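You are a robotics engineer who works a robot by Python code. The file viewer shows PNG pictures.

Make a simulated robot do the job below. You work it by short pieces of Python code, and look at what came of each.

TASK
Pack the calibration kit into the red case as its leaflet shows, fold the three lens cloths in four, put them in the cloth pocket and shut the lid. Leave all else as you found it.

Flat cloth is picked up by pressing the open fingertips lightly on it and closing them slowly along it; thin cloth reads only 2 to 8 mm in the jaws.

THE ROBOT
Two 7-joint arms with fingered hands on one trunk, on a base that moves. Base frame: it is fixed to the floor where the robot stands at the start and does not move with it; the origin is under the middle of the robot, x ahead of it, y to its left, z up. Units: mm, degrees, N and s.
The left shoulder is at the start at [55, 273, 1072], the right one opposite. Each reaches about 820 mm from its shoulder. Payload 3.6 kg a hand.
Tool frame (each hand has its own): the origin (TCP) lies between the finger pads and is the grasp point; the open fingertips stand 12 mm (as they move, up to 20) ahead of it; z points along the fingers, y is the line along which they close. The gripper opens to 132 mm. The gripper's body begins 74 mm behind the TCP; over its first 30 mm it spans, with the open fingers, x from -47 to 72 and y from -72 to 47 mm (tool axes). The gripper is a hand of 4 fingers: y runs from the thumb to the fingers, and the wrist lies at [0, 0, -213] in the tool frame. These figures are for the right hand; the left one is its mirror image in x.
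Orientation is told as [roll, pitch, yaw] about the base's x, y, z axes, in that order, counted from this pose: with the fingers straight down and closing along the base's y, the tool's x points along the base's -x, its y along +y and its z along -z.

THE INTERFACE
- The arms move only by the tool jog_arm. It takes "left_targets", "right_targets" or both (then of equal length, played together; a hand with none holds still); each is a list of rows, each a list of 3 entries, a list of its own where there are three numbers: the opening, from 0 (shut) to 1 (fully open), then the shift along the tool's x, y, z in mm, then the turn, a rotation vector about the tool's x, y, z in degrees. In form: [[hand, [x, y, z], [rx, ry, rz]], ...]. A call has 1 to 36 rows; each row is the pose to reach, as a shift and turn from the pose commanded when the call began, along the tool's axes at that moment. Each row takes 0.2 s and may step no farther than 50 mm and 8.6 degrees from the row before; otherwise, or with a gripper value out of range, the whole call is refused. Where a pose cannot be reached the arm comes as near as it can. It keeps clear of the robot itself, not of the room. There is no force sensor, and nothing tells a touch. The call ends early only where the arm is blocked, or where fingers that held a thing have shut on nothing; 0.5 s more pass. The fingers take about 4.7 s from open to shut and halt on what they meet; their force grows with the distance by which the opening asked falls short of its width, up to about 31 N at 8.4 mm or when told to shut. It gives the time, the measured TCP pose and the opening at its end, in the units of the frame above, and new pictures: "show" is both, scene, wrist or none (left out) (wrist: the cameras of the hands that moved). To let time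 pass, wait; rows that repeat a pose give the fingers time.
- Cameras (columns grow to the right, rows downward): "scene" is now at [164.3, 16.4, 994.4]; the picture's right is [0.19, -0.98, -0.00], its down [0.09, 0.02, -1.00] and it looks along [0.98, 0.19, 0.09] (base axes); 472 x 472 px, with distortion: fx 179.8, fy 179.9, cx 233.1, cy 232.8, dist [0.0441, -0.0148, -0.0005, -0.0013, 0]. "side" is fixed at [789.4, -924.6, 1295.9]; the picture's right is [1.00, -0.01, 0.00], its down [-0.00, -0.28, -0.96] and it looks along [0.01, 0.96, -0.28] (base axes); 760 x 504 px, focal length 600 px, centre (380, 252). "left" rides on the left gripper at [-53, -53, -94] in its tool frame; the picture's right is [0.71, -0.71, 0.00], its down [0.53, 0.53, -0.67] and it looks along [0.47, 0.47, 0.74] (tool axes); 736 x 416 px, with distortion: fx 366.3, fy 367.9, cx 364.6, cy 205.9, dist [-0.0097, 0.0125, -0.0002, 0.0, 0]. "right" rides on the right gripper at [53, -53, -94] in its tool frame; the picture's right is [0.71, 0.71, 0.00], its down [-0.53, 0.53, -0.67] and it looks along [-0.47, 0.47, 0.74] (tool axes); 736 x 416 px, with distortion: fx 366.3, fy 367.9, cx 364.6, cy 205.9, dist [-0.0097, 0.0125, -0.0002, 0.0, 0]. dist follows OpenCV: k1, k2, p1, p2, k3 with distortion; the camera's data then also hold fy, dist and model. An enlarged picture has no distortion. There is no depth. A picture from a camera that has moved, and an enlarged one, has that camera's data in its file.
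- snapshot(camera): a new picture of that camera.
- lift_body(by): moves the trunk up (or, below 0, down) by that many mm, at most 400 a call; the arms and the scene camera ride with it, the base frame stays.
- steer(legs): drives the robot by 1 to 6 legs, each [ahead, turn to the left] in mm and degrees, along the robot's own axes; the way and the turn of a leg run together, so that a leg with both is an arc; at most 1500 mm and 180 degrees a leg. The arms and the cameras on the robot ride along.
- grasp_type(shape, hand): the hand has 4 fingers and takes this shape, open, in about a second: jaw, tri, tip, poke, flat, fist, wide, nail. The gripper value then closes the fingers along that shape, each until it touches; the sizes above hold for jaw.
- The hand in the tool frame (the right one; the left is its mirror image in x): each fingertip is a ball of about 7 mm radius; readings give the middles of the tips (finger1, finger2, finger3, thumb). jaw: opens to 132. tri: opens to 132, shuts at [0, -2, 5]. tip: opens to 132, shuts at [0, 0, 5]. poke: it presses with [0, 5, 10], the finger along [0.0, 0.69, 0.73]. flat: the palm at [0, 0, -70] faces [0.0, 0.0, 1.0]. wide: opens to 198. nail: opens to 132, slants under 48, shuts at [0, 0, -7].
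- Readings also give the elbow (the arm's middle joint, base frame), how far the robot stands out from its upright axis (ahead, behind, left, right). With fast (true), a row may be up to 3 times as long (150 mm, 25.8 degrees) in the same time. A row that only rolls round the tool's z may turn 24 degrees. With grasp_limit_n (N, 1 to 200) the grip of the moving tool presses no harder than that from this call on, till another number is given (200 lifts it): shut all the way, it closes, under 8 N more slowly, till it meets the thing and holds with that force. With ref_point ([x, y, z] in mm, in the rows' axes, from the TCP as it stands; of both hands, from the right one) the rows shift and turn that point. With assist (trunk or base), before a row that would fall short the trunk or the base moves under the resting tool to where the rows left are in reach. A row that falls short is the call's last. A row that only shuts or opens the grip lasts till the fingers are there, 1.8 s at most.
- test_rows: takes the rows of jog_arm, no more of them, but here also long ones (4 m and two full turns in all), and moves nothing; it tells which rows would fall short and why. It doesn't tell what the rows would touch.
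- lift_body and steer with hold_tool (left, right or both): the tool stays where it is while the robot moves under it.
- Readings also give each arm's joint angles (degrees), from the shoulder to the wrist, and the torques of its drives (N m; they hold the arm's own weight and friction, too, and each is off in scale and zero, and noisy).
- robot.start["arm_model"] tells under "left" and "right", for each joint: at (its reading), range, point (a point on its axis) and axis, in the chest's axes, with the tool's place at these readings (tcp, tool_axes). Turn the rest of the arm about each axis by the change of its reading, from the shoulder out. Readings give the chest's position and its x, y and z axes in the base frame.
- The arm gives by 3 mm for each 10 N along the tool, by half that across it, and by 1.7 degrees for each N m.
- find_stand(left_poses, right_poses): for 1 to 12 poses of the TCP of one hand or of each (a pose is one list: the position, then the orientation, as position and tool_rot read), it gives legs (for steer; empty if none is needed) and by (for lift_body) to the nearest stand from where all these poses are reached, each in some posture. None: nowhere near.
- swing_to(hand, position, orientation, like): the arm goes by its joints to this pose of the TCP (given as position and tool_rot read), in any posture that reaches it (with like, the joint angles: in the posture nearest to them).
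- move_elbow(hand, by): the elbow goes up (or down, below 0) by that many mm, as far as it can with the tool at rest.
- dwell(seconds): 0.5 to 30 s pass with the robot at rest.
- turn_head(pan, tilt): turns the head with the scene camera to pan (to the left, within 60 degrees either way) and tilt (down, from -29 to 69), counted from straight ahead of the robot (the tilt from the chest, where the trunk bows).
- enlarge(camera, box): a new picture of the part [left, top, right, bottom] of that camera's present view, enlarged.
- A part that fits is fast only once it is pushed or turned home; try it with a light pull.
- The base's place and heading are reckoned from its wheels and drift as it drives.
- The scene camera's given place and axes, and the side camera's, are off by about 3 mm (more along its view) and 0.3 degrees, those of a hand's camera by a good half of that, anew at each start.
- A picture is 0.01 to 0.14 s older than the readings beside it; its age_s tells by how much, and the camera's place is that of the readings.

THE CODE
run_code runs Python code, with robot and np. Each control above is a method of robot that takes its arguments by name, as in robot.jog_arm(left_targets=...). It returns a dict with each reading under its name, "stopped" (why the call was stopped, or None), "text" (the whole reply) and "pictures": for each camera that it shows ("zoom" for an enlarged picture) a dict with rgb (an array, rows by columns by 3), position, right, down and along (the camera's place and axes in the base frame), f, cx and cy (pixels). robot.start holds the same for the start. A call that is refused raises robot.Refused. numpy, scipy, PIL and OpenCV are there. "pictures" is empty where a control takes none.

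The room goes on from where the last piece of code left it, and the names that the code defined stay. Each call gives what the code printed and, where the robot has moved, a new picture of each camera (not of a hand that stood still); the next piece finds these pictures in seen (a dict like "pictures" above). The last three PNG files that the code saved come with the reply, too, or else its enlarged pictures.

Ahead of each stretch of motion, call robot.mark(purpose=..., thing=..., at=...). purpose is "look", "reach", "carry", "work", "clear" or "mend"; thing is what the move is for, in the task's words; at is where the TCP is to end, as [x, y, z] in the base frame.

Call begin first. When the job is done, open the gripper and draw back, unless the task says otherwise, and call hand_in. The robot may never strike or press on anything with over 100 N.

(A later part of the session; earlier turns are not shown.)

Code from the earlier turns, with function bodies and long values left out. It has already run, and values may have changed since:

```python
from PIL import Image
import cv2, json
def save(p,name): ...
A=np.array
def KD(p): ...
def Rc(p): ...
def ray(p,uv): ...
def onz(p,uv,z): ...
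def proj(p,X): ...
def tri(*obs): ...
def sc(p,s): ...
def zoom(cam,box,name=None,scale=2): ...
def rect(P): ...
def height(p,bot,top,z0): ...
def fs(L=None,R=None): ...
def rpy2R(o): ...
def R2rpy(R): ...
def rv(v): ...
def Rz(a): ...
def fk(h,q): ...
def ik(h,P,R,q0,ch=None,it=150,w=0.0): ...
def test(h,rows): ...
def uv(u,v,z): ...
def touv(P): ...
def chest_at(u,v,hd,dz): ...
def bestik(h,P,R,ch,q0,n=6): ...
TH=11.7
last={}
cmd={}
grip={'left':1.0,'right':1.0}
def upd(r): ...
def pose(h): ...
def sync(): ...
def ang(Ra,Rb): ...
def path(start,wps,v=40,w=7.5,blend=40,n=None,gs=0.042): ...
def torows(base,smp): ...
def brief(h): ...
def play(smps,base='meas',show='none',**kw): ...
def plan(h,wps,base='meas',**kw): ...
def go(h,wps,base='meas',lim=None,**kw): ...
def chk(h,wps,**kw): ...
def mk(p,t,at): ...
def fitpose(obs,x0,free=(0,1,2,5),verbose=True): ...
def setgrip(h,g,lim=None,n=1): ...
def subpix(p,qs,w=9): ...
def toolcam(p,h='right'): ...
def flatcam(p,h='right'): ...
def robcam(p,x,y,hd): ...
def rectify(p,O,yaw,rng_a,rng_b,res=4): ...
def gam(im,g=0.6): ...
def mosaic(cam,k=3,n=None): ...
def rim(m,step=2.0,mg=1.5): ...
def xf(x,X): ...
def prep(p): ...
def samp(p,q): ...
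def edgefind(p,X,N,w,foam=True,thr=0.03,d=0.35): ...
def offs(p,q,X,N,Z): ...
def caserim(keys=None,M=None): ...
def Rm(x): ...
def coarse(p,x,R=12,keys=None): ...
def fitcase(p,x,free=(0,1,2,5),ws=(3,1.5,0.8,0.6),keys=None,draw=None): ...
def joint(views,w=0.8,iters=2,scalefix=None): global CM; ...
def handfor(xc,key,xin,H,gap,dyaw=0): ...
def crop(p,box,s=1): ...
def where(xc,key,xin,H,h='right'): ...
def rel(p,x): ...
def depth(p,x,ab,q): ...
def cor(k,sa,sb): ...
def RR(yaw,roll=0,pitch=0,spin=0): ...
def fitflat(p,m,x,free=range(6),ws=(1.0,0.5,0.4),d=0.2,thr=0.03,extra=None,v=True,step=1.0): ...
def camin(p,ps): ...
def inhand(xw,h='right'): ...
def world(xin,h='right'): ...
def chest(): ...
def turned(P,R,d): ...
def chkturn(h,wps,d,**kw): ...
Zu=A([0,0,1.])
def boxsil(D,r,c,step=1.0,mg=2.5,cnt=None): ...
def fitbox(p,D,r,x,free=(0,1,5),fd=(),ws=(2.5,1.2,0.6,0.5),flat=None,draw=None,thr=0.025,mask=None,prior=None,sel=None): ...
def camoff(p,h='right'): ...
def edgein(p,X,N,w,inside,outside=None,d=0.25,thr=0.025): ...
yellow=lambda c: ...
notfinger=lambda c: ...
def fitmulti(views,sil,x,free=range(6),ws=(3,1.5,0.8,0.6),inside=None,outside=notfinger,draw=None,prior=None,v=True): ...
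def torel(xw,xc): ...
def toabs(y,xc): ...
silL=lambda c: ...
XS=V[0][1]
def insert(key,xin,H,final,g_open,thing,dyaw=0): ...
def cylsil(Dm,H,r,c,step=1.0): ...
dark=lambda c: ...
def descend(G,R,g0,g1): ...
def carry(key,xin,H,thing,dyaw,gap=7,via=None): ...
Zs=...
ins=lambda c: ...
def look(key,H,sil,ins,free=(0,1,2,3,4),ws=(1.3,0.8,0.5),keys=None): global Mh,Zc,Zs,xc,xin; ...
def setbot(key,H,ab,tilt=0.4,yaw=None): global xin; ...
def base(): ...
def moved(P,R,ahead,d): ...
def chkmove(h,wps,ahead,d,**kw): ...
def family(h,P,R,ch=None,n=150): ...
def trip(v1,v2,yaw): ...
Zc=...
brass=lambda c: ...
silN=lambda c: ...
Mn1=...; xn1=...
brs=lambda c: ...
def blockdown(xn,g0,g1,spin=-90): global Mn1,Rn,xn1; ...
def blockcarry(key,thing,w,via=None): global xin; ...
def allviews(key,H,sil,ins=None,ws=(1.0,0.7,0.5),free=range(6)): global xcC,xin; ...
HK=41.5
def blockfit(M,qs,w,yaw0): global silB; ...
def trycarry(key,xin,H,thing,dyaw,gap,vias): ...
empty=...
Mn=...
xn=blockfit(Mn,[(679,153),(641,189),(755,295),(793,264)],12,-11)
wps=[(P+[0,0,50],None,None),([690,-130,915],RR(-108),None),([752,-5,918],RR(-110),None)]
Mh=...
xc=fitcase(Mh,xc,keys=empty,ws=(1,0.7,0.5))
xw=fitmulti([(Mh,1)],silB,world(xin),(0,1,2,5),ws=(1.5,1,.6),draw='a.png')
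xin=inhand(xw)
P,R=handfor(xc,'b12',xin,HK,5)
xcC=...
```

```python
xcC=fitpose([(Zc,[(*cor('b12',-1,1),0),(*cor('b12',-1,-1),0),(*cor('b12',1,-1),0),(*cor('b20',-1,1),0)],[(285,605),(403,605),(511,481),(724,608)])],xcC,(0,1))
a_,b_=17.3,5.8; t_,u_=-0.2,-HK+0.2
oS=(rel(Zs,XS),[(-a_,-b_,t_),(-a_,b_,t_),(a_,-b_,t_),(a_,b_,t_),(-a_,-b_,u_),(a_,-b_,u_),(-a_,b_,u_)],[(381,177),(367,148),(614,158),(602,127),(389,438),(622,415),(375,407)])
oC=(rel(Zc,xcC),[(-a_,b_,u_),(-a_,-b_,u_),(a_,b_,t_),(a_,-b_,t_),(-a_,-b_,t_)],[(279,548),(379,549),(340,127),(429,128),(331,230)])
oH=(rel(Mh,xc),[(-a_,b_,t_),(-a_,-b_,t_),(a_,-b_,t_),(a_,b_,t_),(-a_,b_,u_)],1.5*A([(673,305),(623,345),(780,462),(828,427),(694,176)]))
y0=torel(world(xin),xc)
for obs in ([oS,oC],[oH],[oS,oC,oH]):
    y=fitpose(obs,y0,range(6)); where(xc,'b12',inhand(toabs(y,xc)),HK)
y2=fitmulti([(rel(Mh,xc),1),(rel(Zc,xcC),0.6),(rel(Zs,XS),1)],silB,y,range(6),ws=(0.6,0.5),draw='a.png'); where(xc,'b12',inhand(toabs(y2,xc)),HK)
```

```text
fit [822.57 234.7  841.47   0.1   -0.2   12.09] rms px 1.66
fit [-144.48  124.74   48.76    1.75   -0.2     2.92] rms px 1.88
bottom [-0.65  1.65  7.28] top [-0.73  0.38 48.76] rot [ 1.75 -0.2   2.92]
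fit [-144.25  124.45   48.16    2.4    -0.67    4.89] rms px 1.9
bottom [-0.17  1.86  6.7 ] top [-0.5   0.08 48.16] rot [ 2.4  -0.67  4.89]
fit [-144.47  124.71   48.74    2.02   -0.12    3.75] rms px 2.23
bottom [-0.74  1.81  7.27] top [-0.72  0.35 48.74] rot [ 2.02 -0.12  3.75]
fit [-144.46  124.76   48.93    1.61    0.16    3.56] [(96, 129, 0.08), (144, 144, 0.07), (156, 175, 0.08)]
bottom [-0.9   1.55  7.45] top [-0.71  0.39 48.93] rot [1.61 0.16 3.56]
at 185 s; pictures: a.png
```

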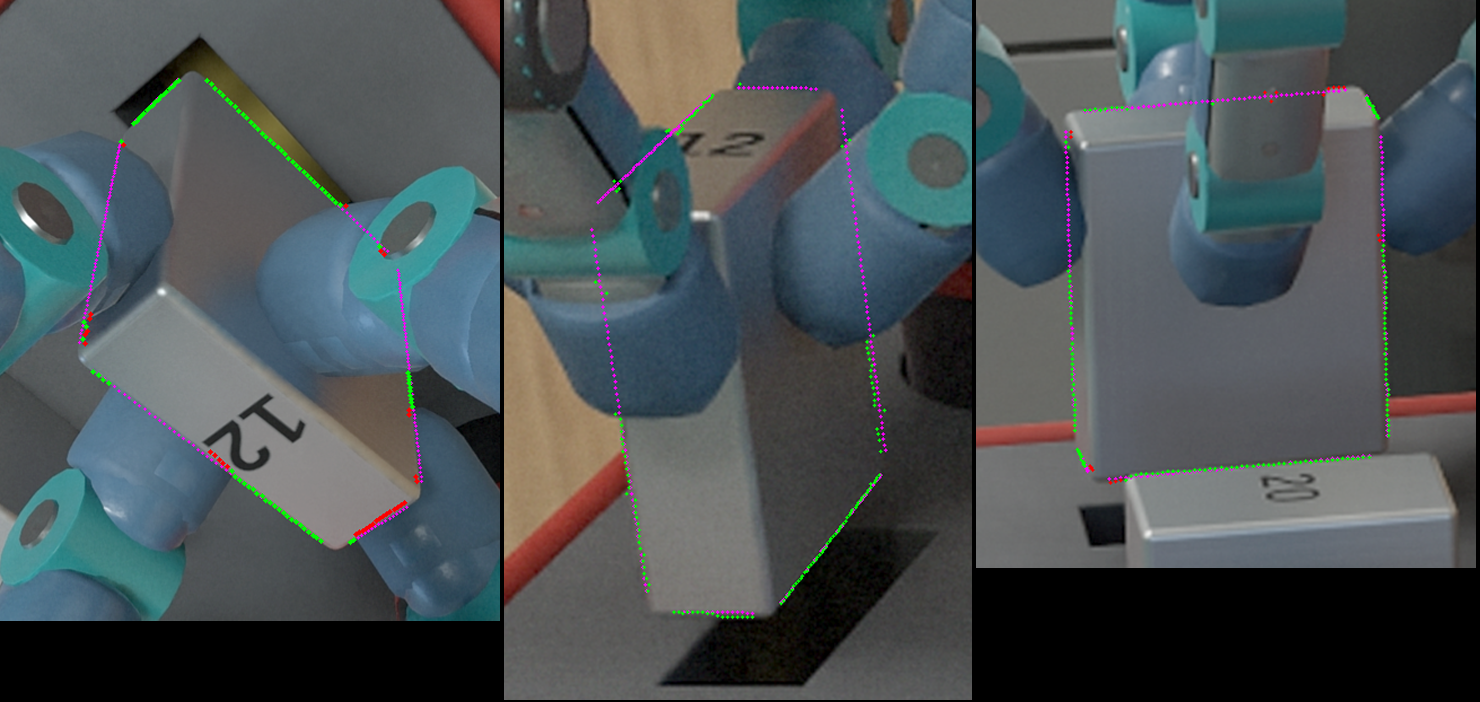

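```python
xin=inhand(toabs((y+y2)/2,xc))
def insert(key,xin,H,final,g_open,thing,dyaw=0):
    P,R=handfor(xc,key,xin,H,2.5,dyaw); P3,_=handfor(xc,key,xin,H,-4,dyaw)
    s=plan('right',[(P,R,None)],n=3,blend=0); s+=path(s[-1],[(P3,None,None)],n=3,blend=0)
    play({'right':s}); where(xc,key,xin,H)
    if last['stopped'] or pose('right')[0][2]-P3[2]>1.5: print('not in'); return False
    P,R=handfor(xc,key,xin,H,final,dyaw)
    go('right',[(P,R,None)],n=4,blend=0); where(xc,key,xin,H)
    if last['stopped'] or pose('right')[0][2]-P[2]>1.8: print('not down'); return False
    mk('clear',thing,P+[0,0,45]); setgrip('right',g_open); return True
if insert('b12',xin,HK,-18.0,0.31,'gauge block 12'):
    P,R=pose('right')
    r=go('right',[(P+45*Zu,None,0.32),(uv(600,20,950),RR(-20),0.4)],v=36,blend=40)
    Zc=zoom('scene',[135,195,305,275],'a.png',2); Zs=zoom('side',[290,265,450,385],'b.png',1.8)
```

```text
right t 186.9 pos [656.2, 328.4, 872.5] rot [0.3, -1.6, -77.6] w 23.5 q [63.0, 44.6, -48.0, 74.3, 70.7, -98.5, 88.1] stopped None
bottom [ 0.47  0.19 -4.02] top [ 0.25  0.12 37.48] rot [ 0.1  -0.3   0.07]
right t 188.2 pos [655.8, 327.5, 858.2] rot [0.0, -1.7, -77.6] w 23.5 q [61.9, 43.9, -48.4, 73.4, 70.1, -97.2, 87.5] stopped None
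bottom [ -0.35  -0.69 -18.32] top [-0.35 -0.69 23.18] rot [-0.    0.    0.06]
right t 189.3 pos [656.2, 327.5, 858.7] rot [0.0, -1.7, -77.6] w 42.6 q [61.9, 44.0, -48.4, 73.4, 70.1, -97.2, 87.5] stopped None
[[26.0, 0.2, 4.7], [-0.2, 27.7, 4.8], [-25.6, 0.0, 4.5], [0.1, -27.9, 5.0]]
right t 192.7 pos [582.8, 141.6, 949.4] rot [-0.1, -0.2, -20.0] w 51.8 q [52.8, 73.8, -40.0, 129.1, 91.1, -99.5, 59.5] stopped None
at 193 s; pictures: scene, right, side, a.png, b.png
```

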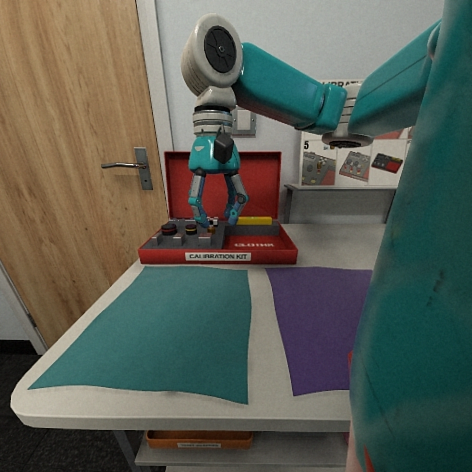

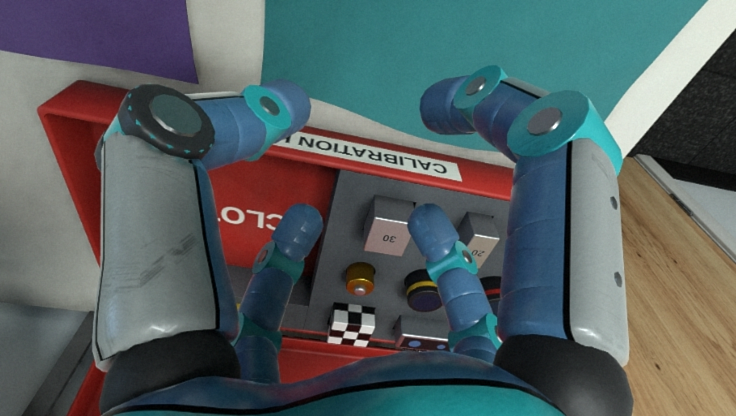

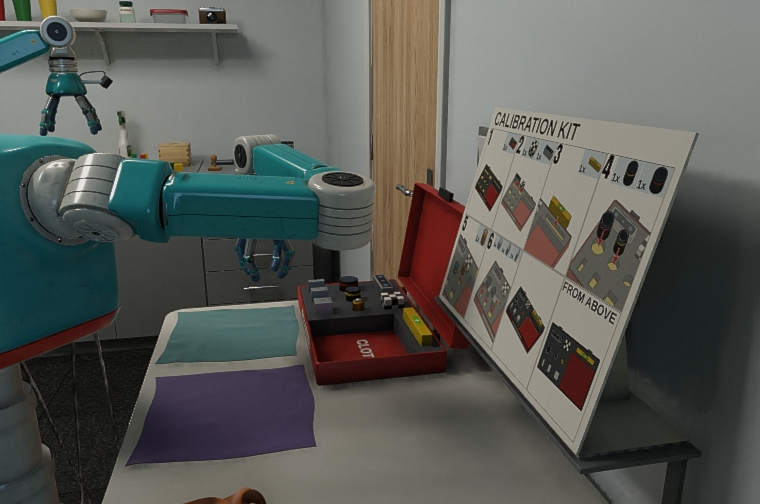

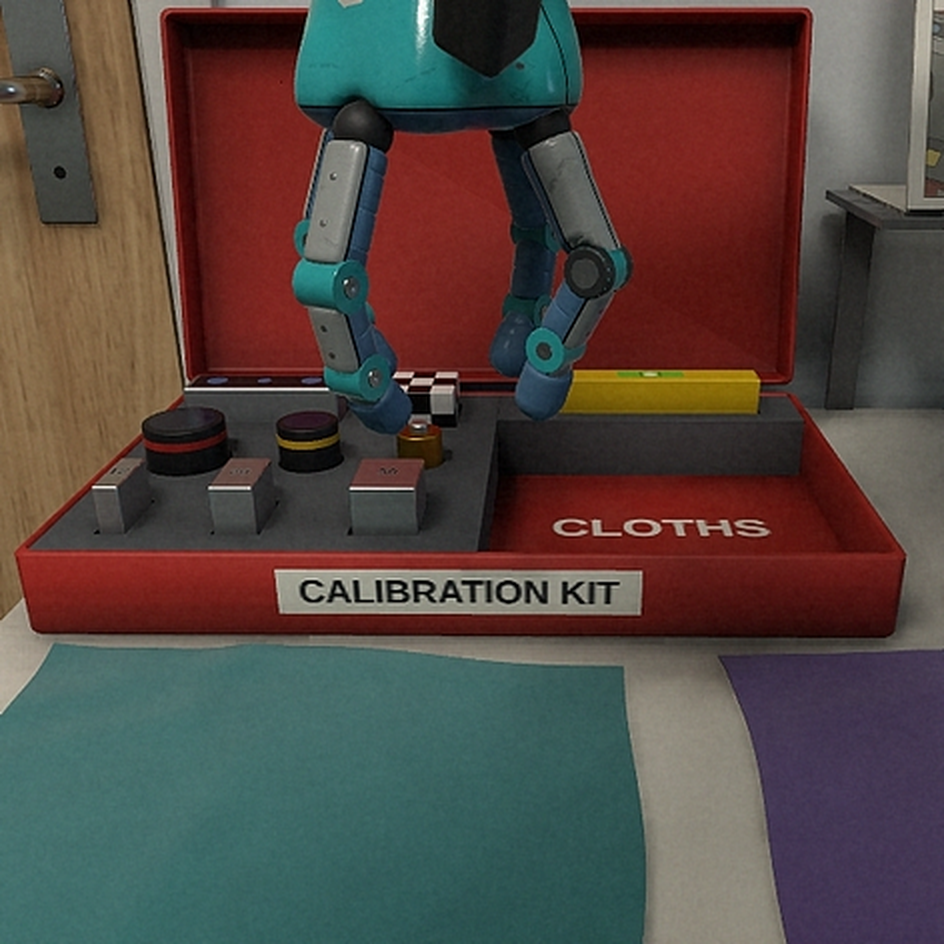

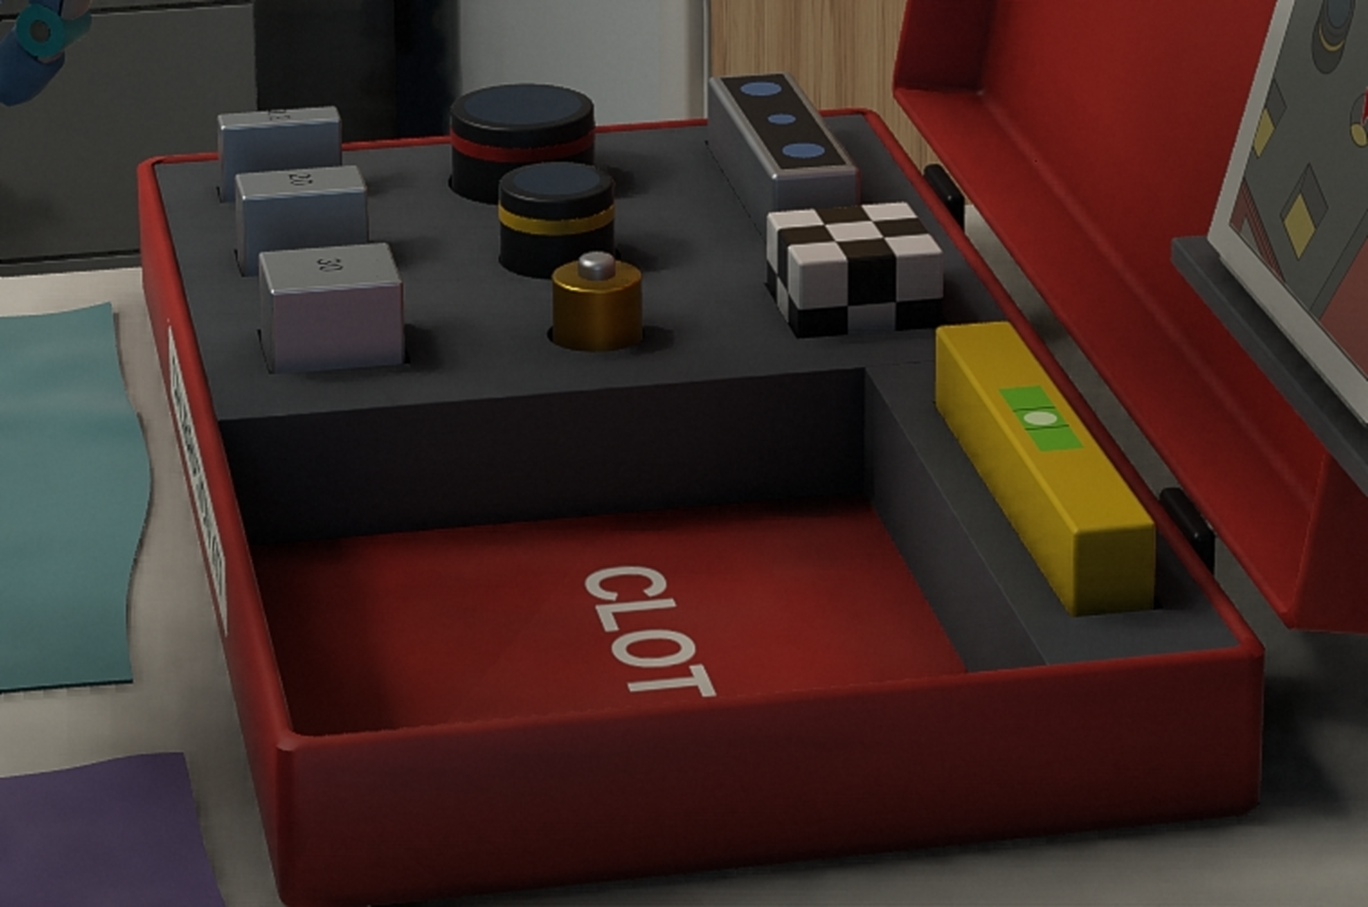

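```python
mk('reach','teal lens cloth',uv(415,-20,815))
r=upd(robot.turn_head(pan=0,tilt=42))
r=upd(robot.steer(legs=[[-50,0],[0,-42]])); sync(); print(r['stopped'],last['robot x, y, heading'],touv([*last['robot x, y, heading'][:2],0])); brief('right'); brief('left')
Ms=mosaic('scene',3)
def topview(p,z=803,ur=(330,760),vr=(-660,280),res=1.6,grid=50,name=None):
    im=rectify(p,A([0,0,z]),TH,ur,vr,res).copy()
    for u in range(int(np.ceil(ur[0]/grid))*grid,int(ur[1]),grid):
        for v in range(int(np.ceil(vr[0]/grid))*grid,int(vr[1]),grid):
            c=(int((vr[1]-v)*res),int((ur[1]-u)*res)); cv2.drawMarker(im,c,(255,255,0),cv2.MARKER_CROSS,7,1)
        cv2.putText(im,str(u),(2,int((ur[1]-u)*res)-3),0,0.45,(255,255,0),1)
    for v in range(int(np.ceil(vr[0]/grid))*grid,int(vr[1]),grid): cv2.putText(im,str(v),(int((vr[1]-v)*res)-14,14),0,0.45,(255,255,0),1)
    if name: Image.fromarray(im).save(name)
    return im
topview(Ms,name='a.png');
```

```text
None [126.5, -60.0, 21.7] [111.7  -84.41   0.  ]
right t 197.8 pos [569.9, -212.0, 949.9] rot [-0.1, -0.2, -62.9] w 51.8 q [52.7, 74.0, -39.9, 128.9, 91.2, -99.5, 59.1] stopped None
left t 197.8 pos [444.1, 417.5, 1176.3] rot [0.1, 0.4, 21.6] w 131.9 q [101.3, 68.9, -63.7, 83.0, -72.0, 113.9, -48.5] stopped None
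at 198 s; pictures: scene, right, left, side, a.png
```

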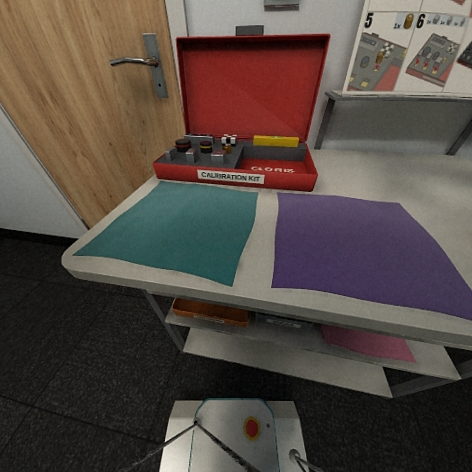

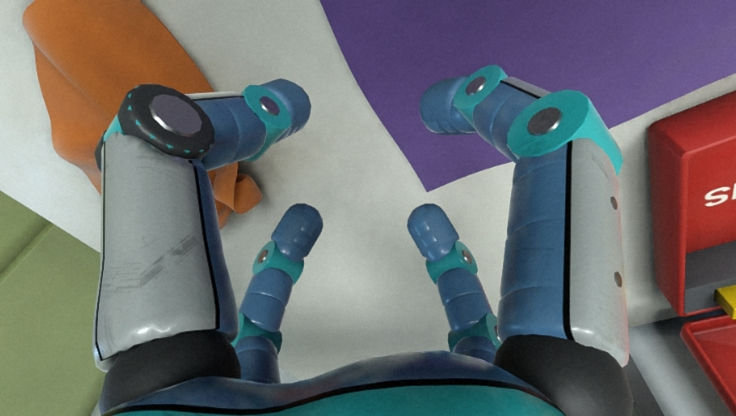

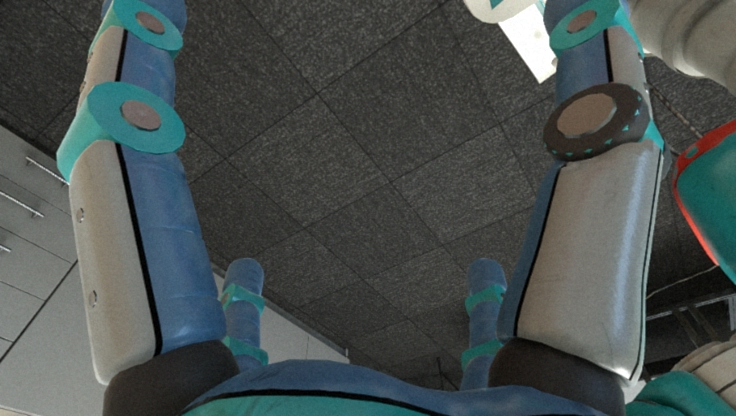

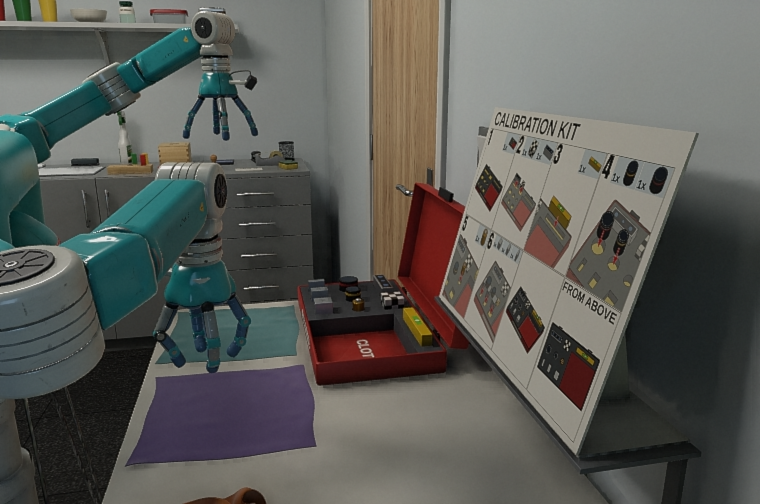

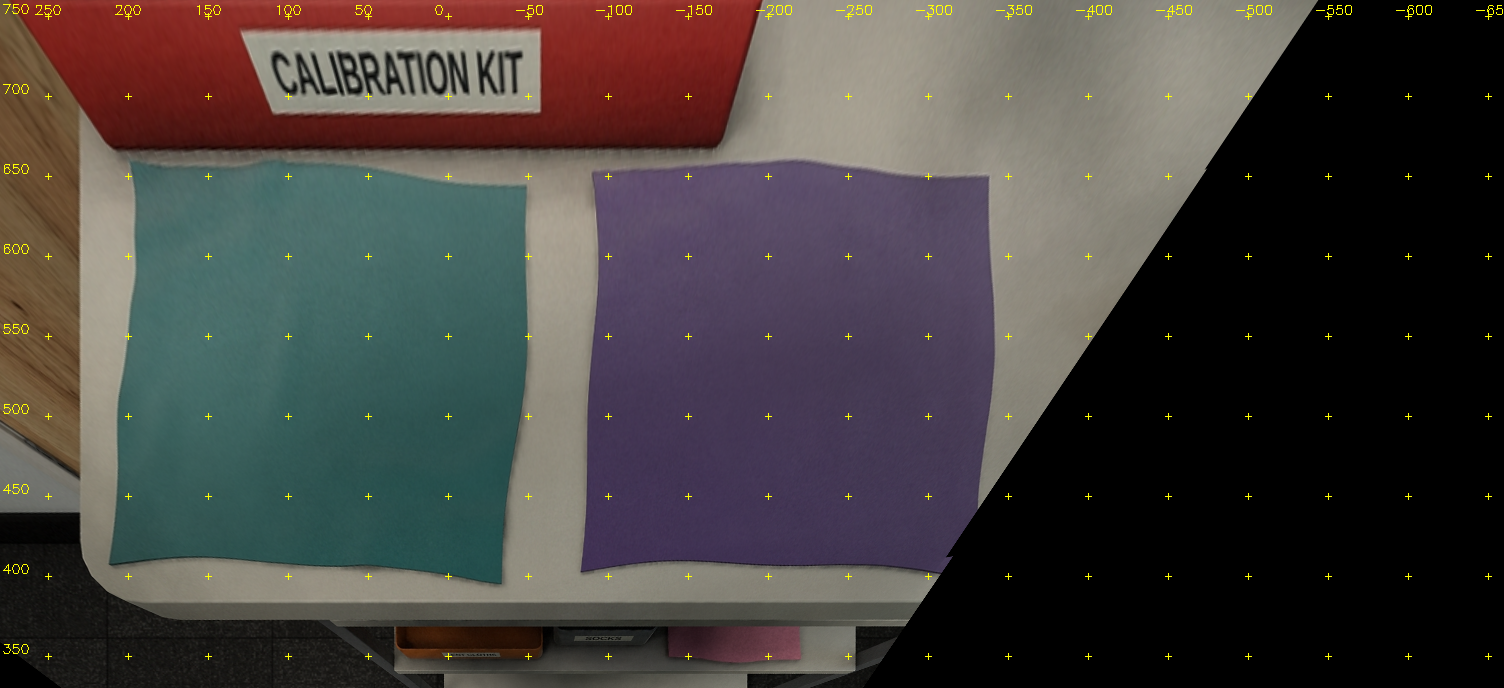

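```python
def plan2(wl,wr,base='meas',n=None,**kw):
    n=n or max(len(plan('left',wl,base,**kw)),len(plan('right',wr,base,**kw)))
    return {'left':plan('left',wl,base,n=n,**kw),'right':plan('right',wr,base,n=n,**kw)}
def chk2(S,extra=None):
    kw={}
    for h,s in S.items():
        s=s+(extra[h] if extra else []); k=int(np.ceil(len(s)/36)); kw[h+'_targets']=torows(pose(h),s[-1::-k][::-1])
    t=robot.test_rows(**kw)['text']; print([l[:260] for l in t.split('\n') if 'fingertips' not in l]); return 'fall short' not in t
for yaw in (100,-80):
    Rl=Rr=RR(yaw)
    S=plan2([(uv(440,215,890),Rl,0.25),(uv(430,197,850),Rl,0.2)],[(uv(440,-60,890),Rr,0.25),(uv(418,-20,850),Rr,0.2)],v=35)
    ex={h:[(uv(u,v,z),RR(yaw),0) for u,z in [(u0,812),(u0-30,890),(480,930),(590,870),(600,822)]] for h,u0,v in(('left',430,197),('right',418,-20))}
    print(yaw,len(S['left'])); chk2(S,ex)
```

```text
100 26
['every row is in reach']
-80 18
['every row is in reach']
at 198 s; pictures: scene, side
```

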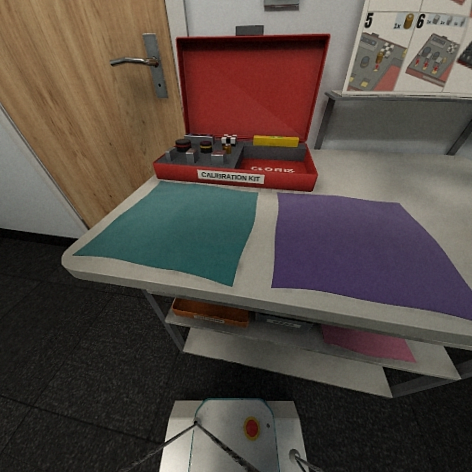

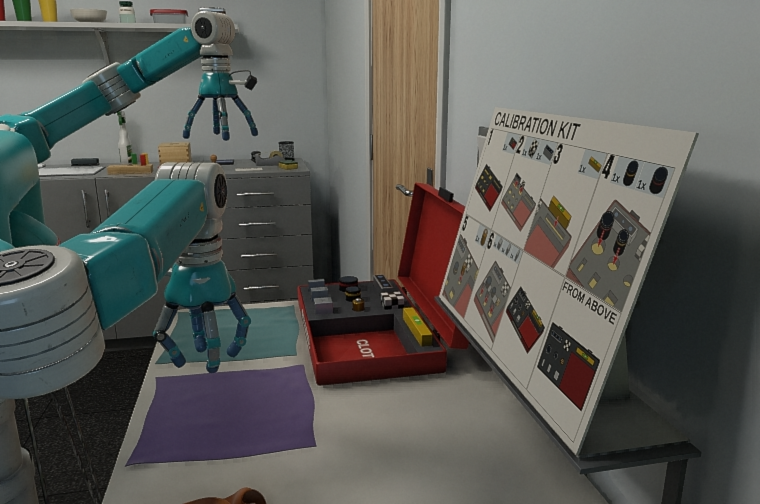

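```python
mk('reach','teal lens cloth',uv(418,-20,815))
for h in('right','left'):
    r=upd(robot.grasp_type(shape='tip',hand=h)); grip[h]=1.0
Rl=Rr=RR(104)
S=plan2([(uv(440,215,880),Rl,0.25),(uv(430,197,836),Rl,0.21)],[(uv(440,-55,880),Rr,0.25),(uv(418,-20,836),Rr,0.21)],v=38,w=8,gs=0.045)
if chk2(S):
    r=play(S); print(last['left_fingertips'],last['right_fingertips'],last['left_elbow'],last['right_elbow'])
    ML=mosaic('left',2); MR=mosaic('right',2); save(ML,'a.png'); save(MR,'b.png')
```

```text
['every row is in reach']
left t 205.6 pos [381.0, 280.5, 837.0] rot [-0.1, -0.1, 104.1] w 27.7 q [80.5, 61.8, -92.4, 124.3, -99.9, 69.2, 72.5] stopped None
right t 205.6 pos [414.5, 65.9, 836.2] rot [0.1, -0.2, 103.9] w 27.4 q [73.4, 17.8, -75.3, 107.4, 72.1, -91.8, -70.2] stopped None
[[-94.0, 0.1, -6.9], [0.6, 19.8, 5.0], [94.0, -0.2, -7.1], [-0.5, -19.7, 4.7]] [[92.1, 1.0, -5.7], [-0.8, 21.1, 5.6], [-92.1, 0.4, -6.5], [0.4, -20.4, 5.8]] [216.0, 492.1, 1159.0] [550.9, -189.9, 1050.1]
at 206 s; pictures: scene, right, left, side, a.png, b.png
```

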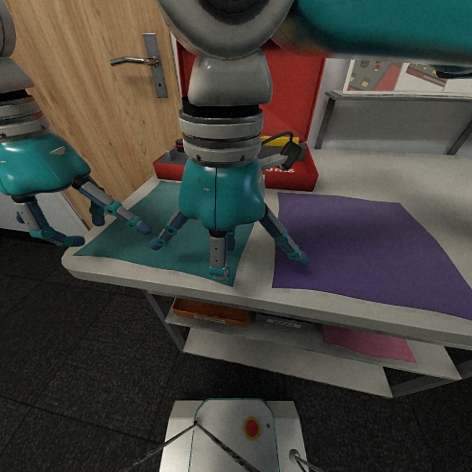

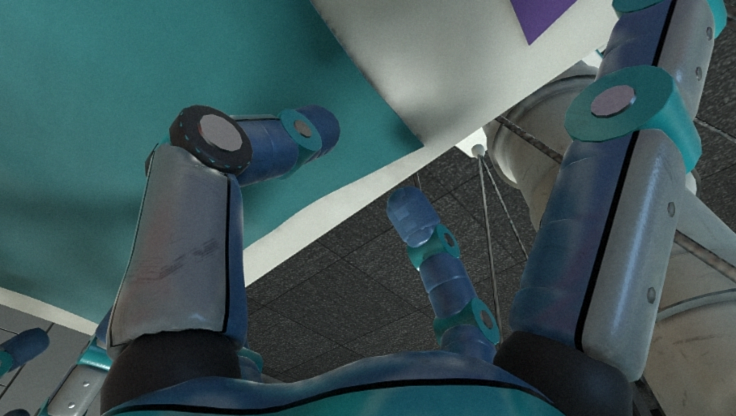

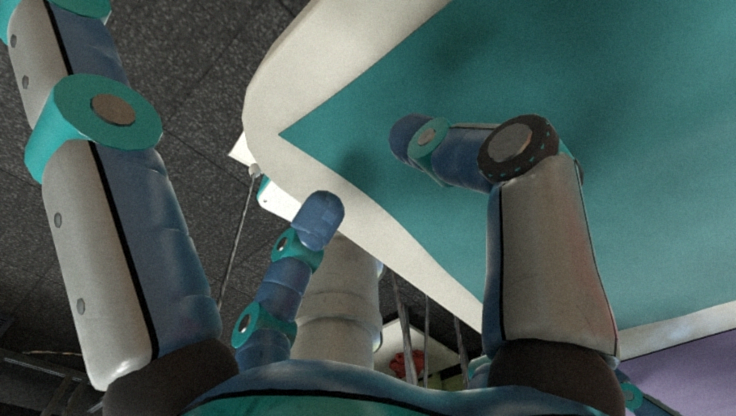

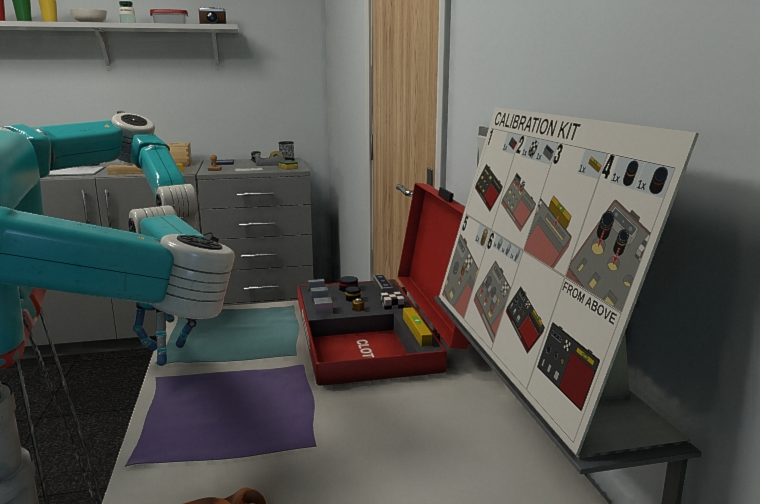

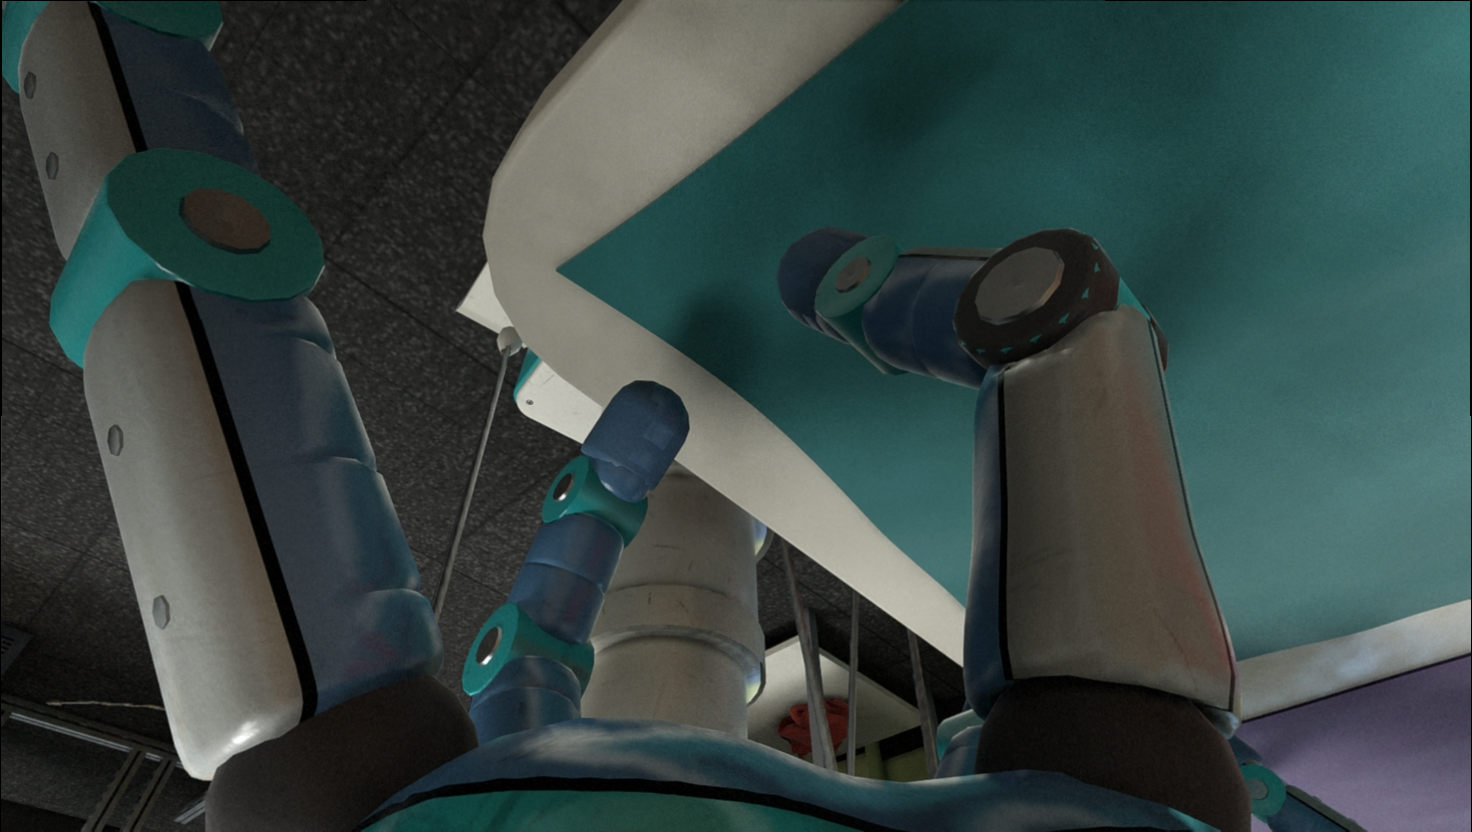

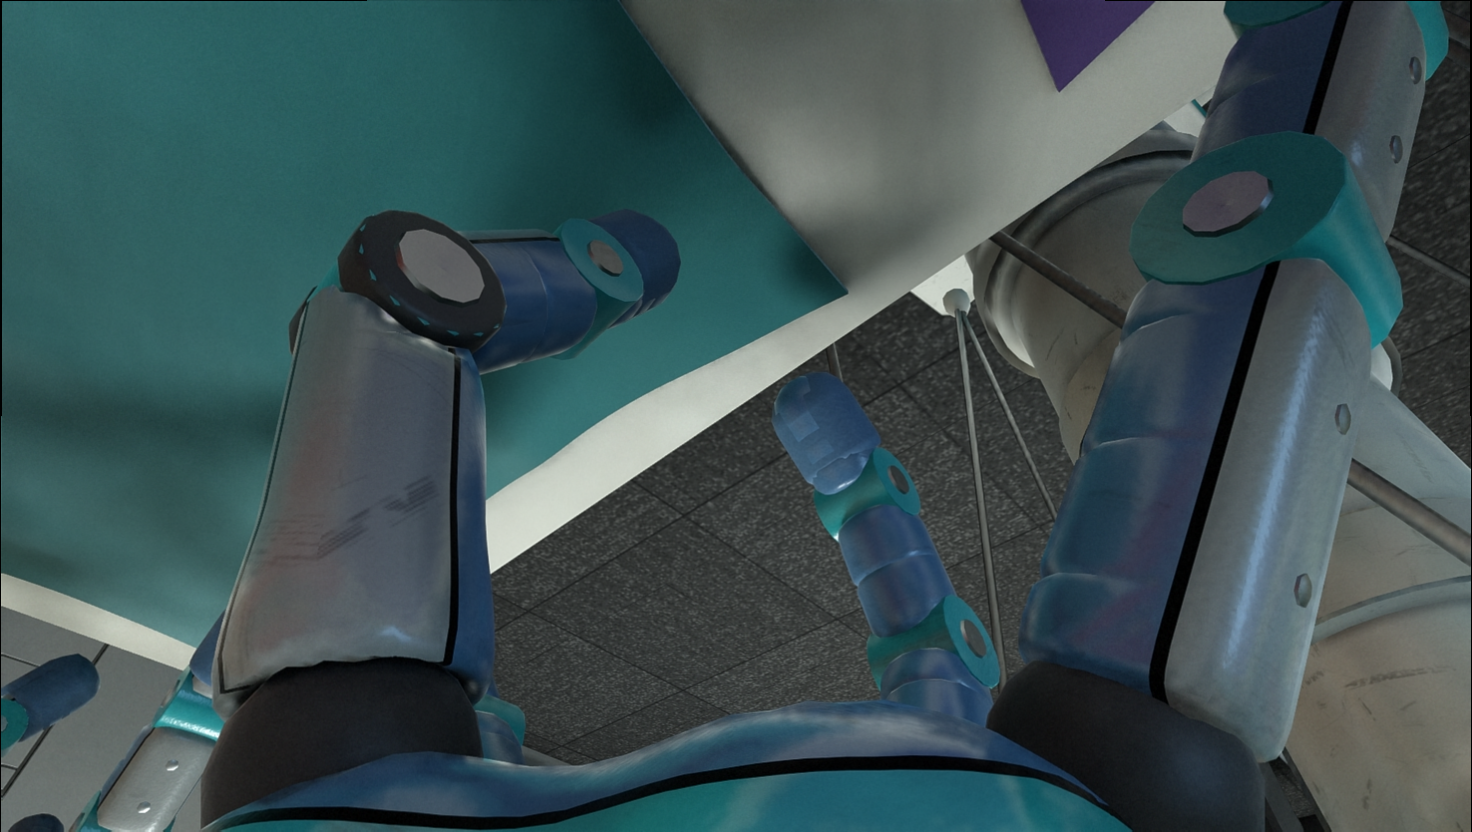

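```python
def tips(h):
    P,R=pose(h); return A([P+R@A(t) for t in last[h+'_fingertips']])
oL,oR=camoff(ML,'left'),camoff(MR,'right'); print(oL,oR)
for z in(800,803):
    print('L',[touv(onz(ML,q,z)-oL).round(1) for q in [(556,269),(660,340),(750,405),(900,5),(1300,647),(1470,598)]])
    print('R',[touv(onz(MR,q,z)-oR).round(1) for q in [(848,292),(750,345),(620,410),(620,3),(1059,92)]])
print([touv(t) for t in tips('left')],[touv(t) for t in tips('right')])
print(last['left_joint torques'],last['right_joint torques'])
```

```text
[ 1.13 -0.01 -0.28] [ 0.28  1.2  -0.12]
L [array([401.3, 218.9, 800.3]), array([404. , 192.1, 800.3]), array([405.9, 164.3, 800.3]), array([480.4, 211.9, 800.3]), array([470.2, -42.7, 800.3]), array([517.6, -47.2, 800.3])]
R [array([396. , -31.8, 800.1]), array([399.6,  -7.6, 800.1]), array([406.2,  28.1, 800.1]), array([464.3, -37.6, 800.1]), array([404. , -82.6, 800.1])]
L [array([403.2, 219.7, 803.3]), array([405.8, 193.5, 803.3]), array([407.6, 166.3, 803.3]), array([480.4, 212.9, 803.3]), array([470.5, -35.9, 803.3]), array([516.7, -40.4, 803.3])]
R [array([397.8, -32.7, 803.1]), array([401.3,  -9.1, 803.1]), array([407.8,  25.8, 803.1]), array([464.5, -38.3, 803.1]), array([405.6, -82.3, 803.1])]
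[array([425.92, 291.31, 844.06]), array([410.22, 195.99, 831.96]), array([434.09, 103.49, 843.94]), array([449.64, 198.74, 832.34])] [array([ 421.8 , -111.61,  841.58]), array([398.13, -19.52, 830.64]), array([415.33,  72.47, 843.02]), array([439.64, -19.12, 830.36])]
[11.93, 4.46, 5.29, 0.5, 0.06, 0.05, 0.06] [11.27, 2.81, 5.34, 1.97, -0.14, -0.19, -0.11]
at 206 s; pictures: none, as the robot has not moved
```

```python
PL,PR=uv(425.5,206,813.5),uv(419.5,-19,812)
S=plan2([(PL+[0,0,7],Rl,None)],[(PR+[0,0,7],Rr,None)],n=3,blend=0)
for h,P in(('left',PL),('right',PR)): S[h]+=path(S[h][-1],[(P,None,None)],n=3,blend=0)
r=play(S)
def state():
    for h in('left','right'): print(h,'uv',touv(pose(h)[0]).round(1),'cmd z',cmd[h][0][2].round(1),'w',last[h+'_grip_width'],last[h+'_fingertips'],last[h+'_joint torques'])
state()
Zc=zoom('scene',[190,220,270,300],'c.png',1.5); Zd=zoom('scene',[50,200,130,280],'b.png',1.5)
```

```text
left t 207.1 pos [374.2, 287.8, 813.9] rot [-0.1, -0.1, 104.1] w 27.7 q [77.5, 61.9, -93.8, 123.7, -103.5, 67.3, 72.3] stopped None
right t 207.1 pos [414.2, 65.6, 813.0] rot [-0.5, 0.2, 104.0] w 27.7 q [71.8, 16.9, -77.8, 105.8, 69.3, -90.1, -70.7] stopped None
left uv [424.8 205.9 813.9] cmd z 813.5 w 27.7 [[-89.8, 0.3, -4.9], [0.6, 19.8, 5.0], [89.9, 0.4, -4.0], [-0.5, -19.7, 4.7]] [11.33, 3.99, 4.87, 0.65, -0.01, 0.01, 0.03]
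right uv [418.9 -19.8 813. ] cmd z 812.0 w 27.7 [[92.1, 1.0, -5.7], [0.0, 20.2, 5.1], [-92.1, 0.4, -6.5], [0.4, -20.4, 5.8]] [10.76, 2.21, 4.43, 2.19, -0.04, -0.07, -0.08]
at 207 s; pictures: scene, right, left, side, c.png, b.png
```

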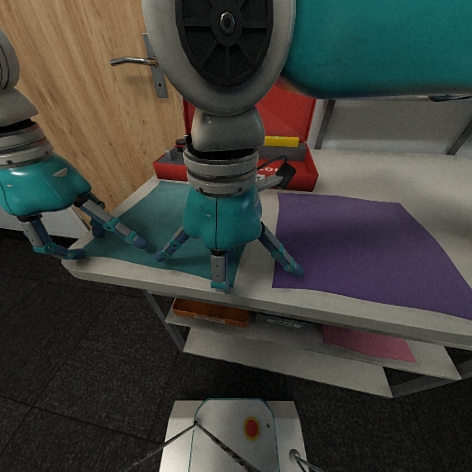

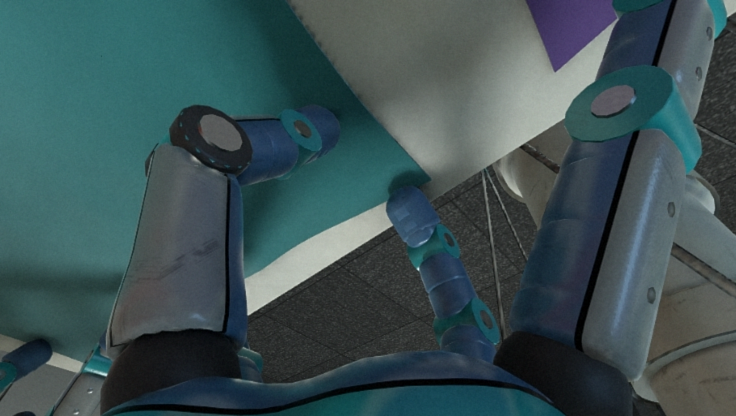

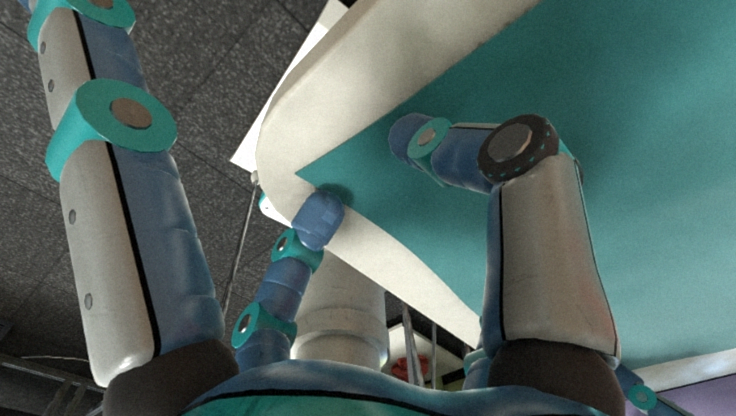

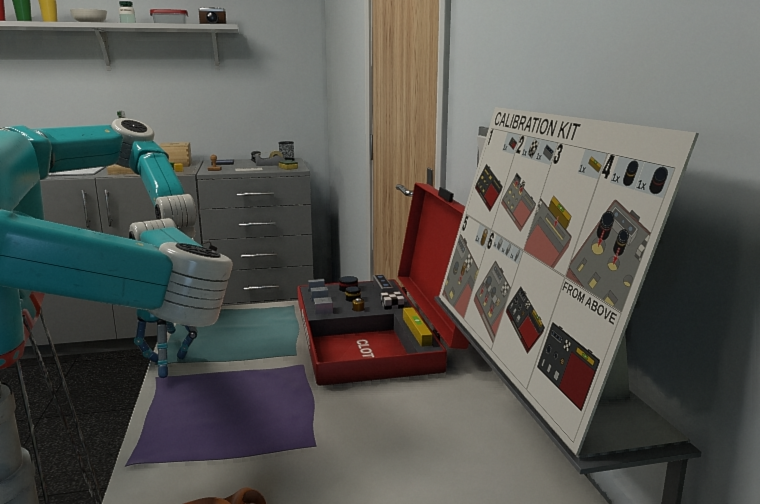

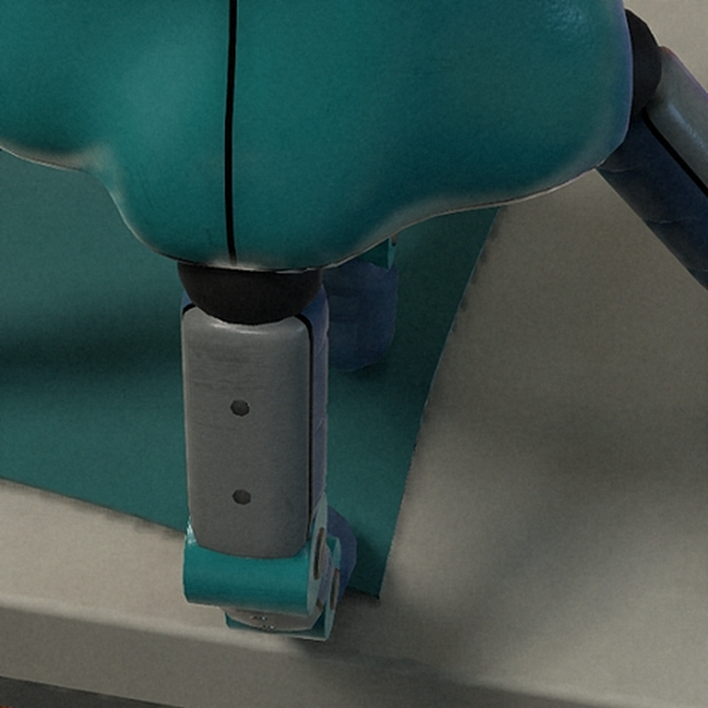

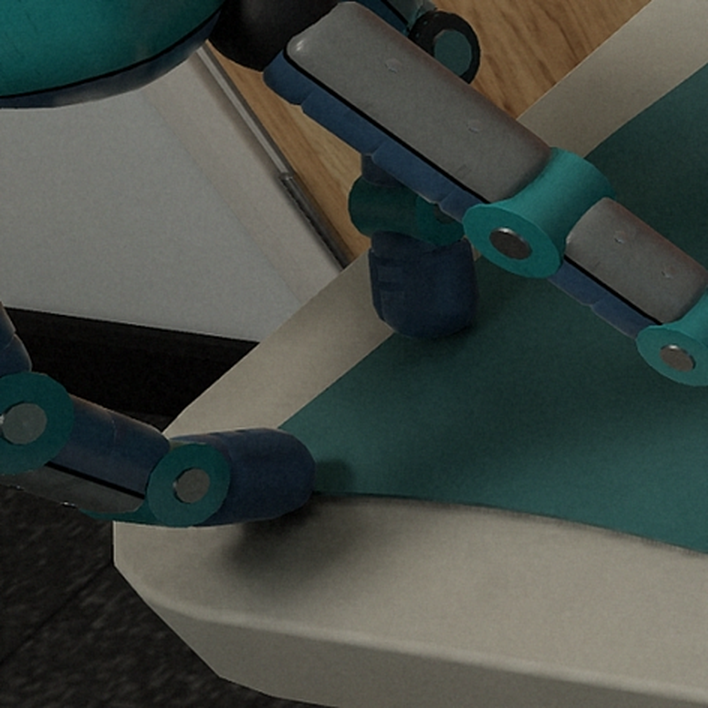

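```python
ML2=mosaic('left',2); MR2=mosaic('right',2)
cL=subpix(ML,[(556,269)],5)[0]; cL2=subpix(ML2,[(588,346)],5)[0]; cR=subpix(MR,[(848,292)],5)[0]; cR2=subpix(MR2,[(862,357)],5)[0]; p1=subpix(MR,[(1059,92)],5)[0]; p2=subpix(MR2,[(1112,142)],5)[0]
print(cL,cL2,cR,cR2,p1,p2)
print(tri((ML,cL),(ML2,cL2)),tri((MR,cR),(MR2,cR2)),tri((MR,p1),(MR2,p2)))
def jac(h):
    ch=chest(); p,R,pts,ax=fk(h,last[h+'_joint angles']); return (ch[1]@np.cross(ax,p-pts).T)/1000
tq0={h:A(last[h+'_joint torques']) for h in('left','right')}
def force(h,ref=None):
    J=jac(h); d=A(last[h+'_joint torques'])-(tq0[h] if ref is None else ref); return -np.linalg.lstsq(J.T,d,rcond=None)[0]
print(jac('left')[2],jac('right')[2])
print(force('left',A([11.93, 4.46, 5.29, 0.5, 0.06, 0.05, 0.06])),force('right',A([11.27, 2.81, 5.34, 1.97, -0.14, -0.19, -0.11])))
```

```text
[555.28 270.31] [588.71 347.48] [848.36 293.73] [863.26 360.29] [1059.2    92.43] [1110.94  146.08]
(array([349.6, 295.6, 800. ]), [np.float64(0.2), np.float64(0.2)]) (array([390. ,  51.4, 793.8]), [np.float64(0.1), np.float64(0.1)]) (array([412.8,   2.3, 800.5]), [np.float64(0.1), np.float64(0.1)])
[ 0.32  0.08  0.26  0.05 -0.   -0.    0.  ] [ 0.27 -0.02  0.29  0.1  -0.   -0.   -0.  ]
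[-0.01  0.69  1.93] [1.22 0.03 1.97]
at 207 s; pictures: 749_zoom.png, 750_zoom.png, 751_zoom.png
```

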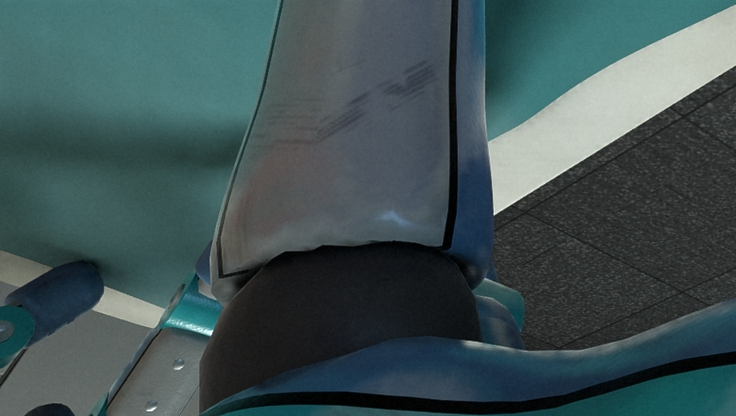

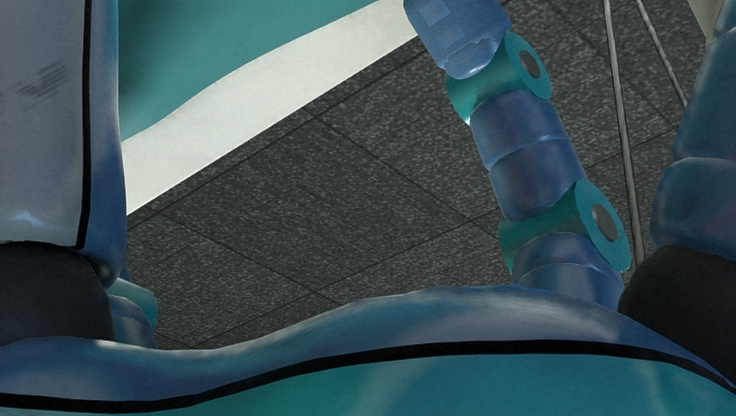

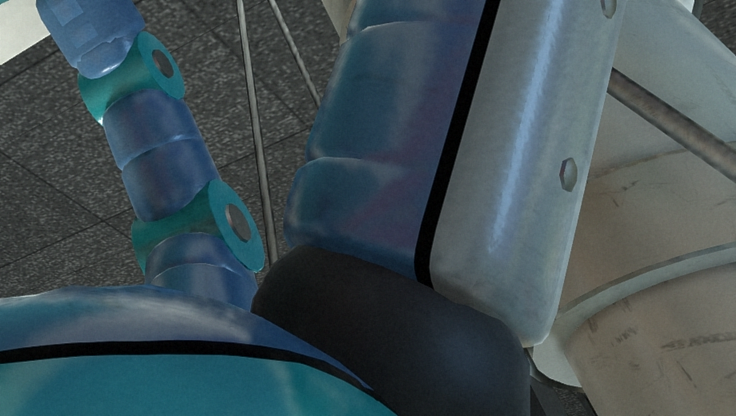

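```python
def dz2(dl,dr,n=2):
    S=plan2([(cmd['left'][0]+[0,0,dl],None,None)],[(cmd['right'][0]+[0,0,dr],None,None)],base='cmd',n=n,blend=0); play(S,'cmd'); state(); print(force('left'),force('right'))
dz2(-2.5,-2.5)
```

```text
left t 208.0 pos [374.4, 287.2, 813.1] rot [-0.1, -0.1, 104.1] w 28.3 q [77.3, 61.8, -93.8, 123.5, -103.6, 67.3, 72.2] stopped None
right t 208.0 pos [413.7, 65.9, 812.0] rot [-0.4, 0.1, 104.0] w 29.4 q [71.7, 16.9, -77.9, 105.6, 69.3, -89.9, -70.9] stopped None
left uv [424.9 205.3 813.1] cmd z 811.0 w 28.3 [[-92.8, -0.5, -6.8], [0.6, 19.8, 5.0], [94.3, -0.2, -7.1], [-0.5, -19.7, 4.7]] [10.34, 4.01, 4.01, 0.67, -0.03, -0.09, 0.01]
right uv [418.5 -19.4 812. ] cmd z 809.5 w 29.4 [[92.1, 1.0, -5.7], [0.1, 18.7, 4.5], [-92.1, 0.4, -6.5], [0.0, -19.6, 5.1]] [10.29, 2.33, 3.77, 1.07, -0.23, -0.08, -0.09]
[ 0.52 -0.23  2.53] [-1.2  -1.84  3.97]
at 208 s; pictures: scene, side
```

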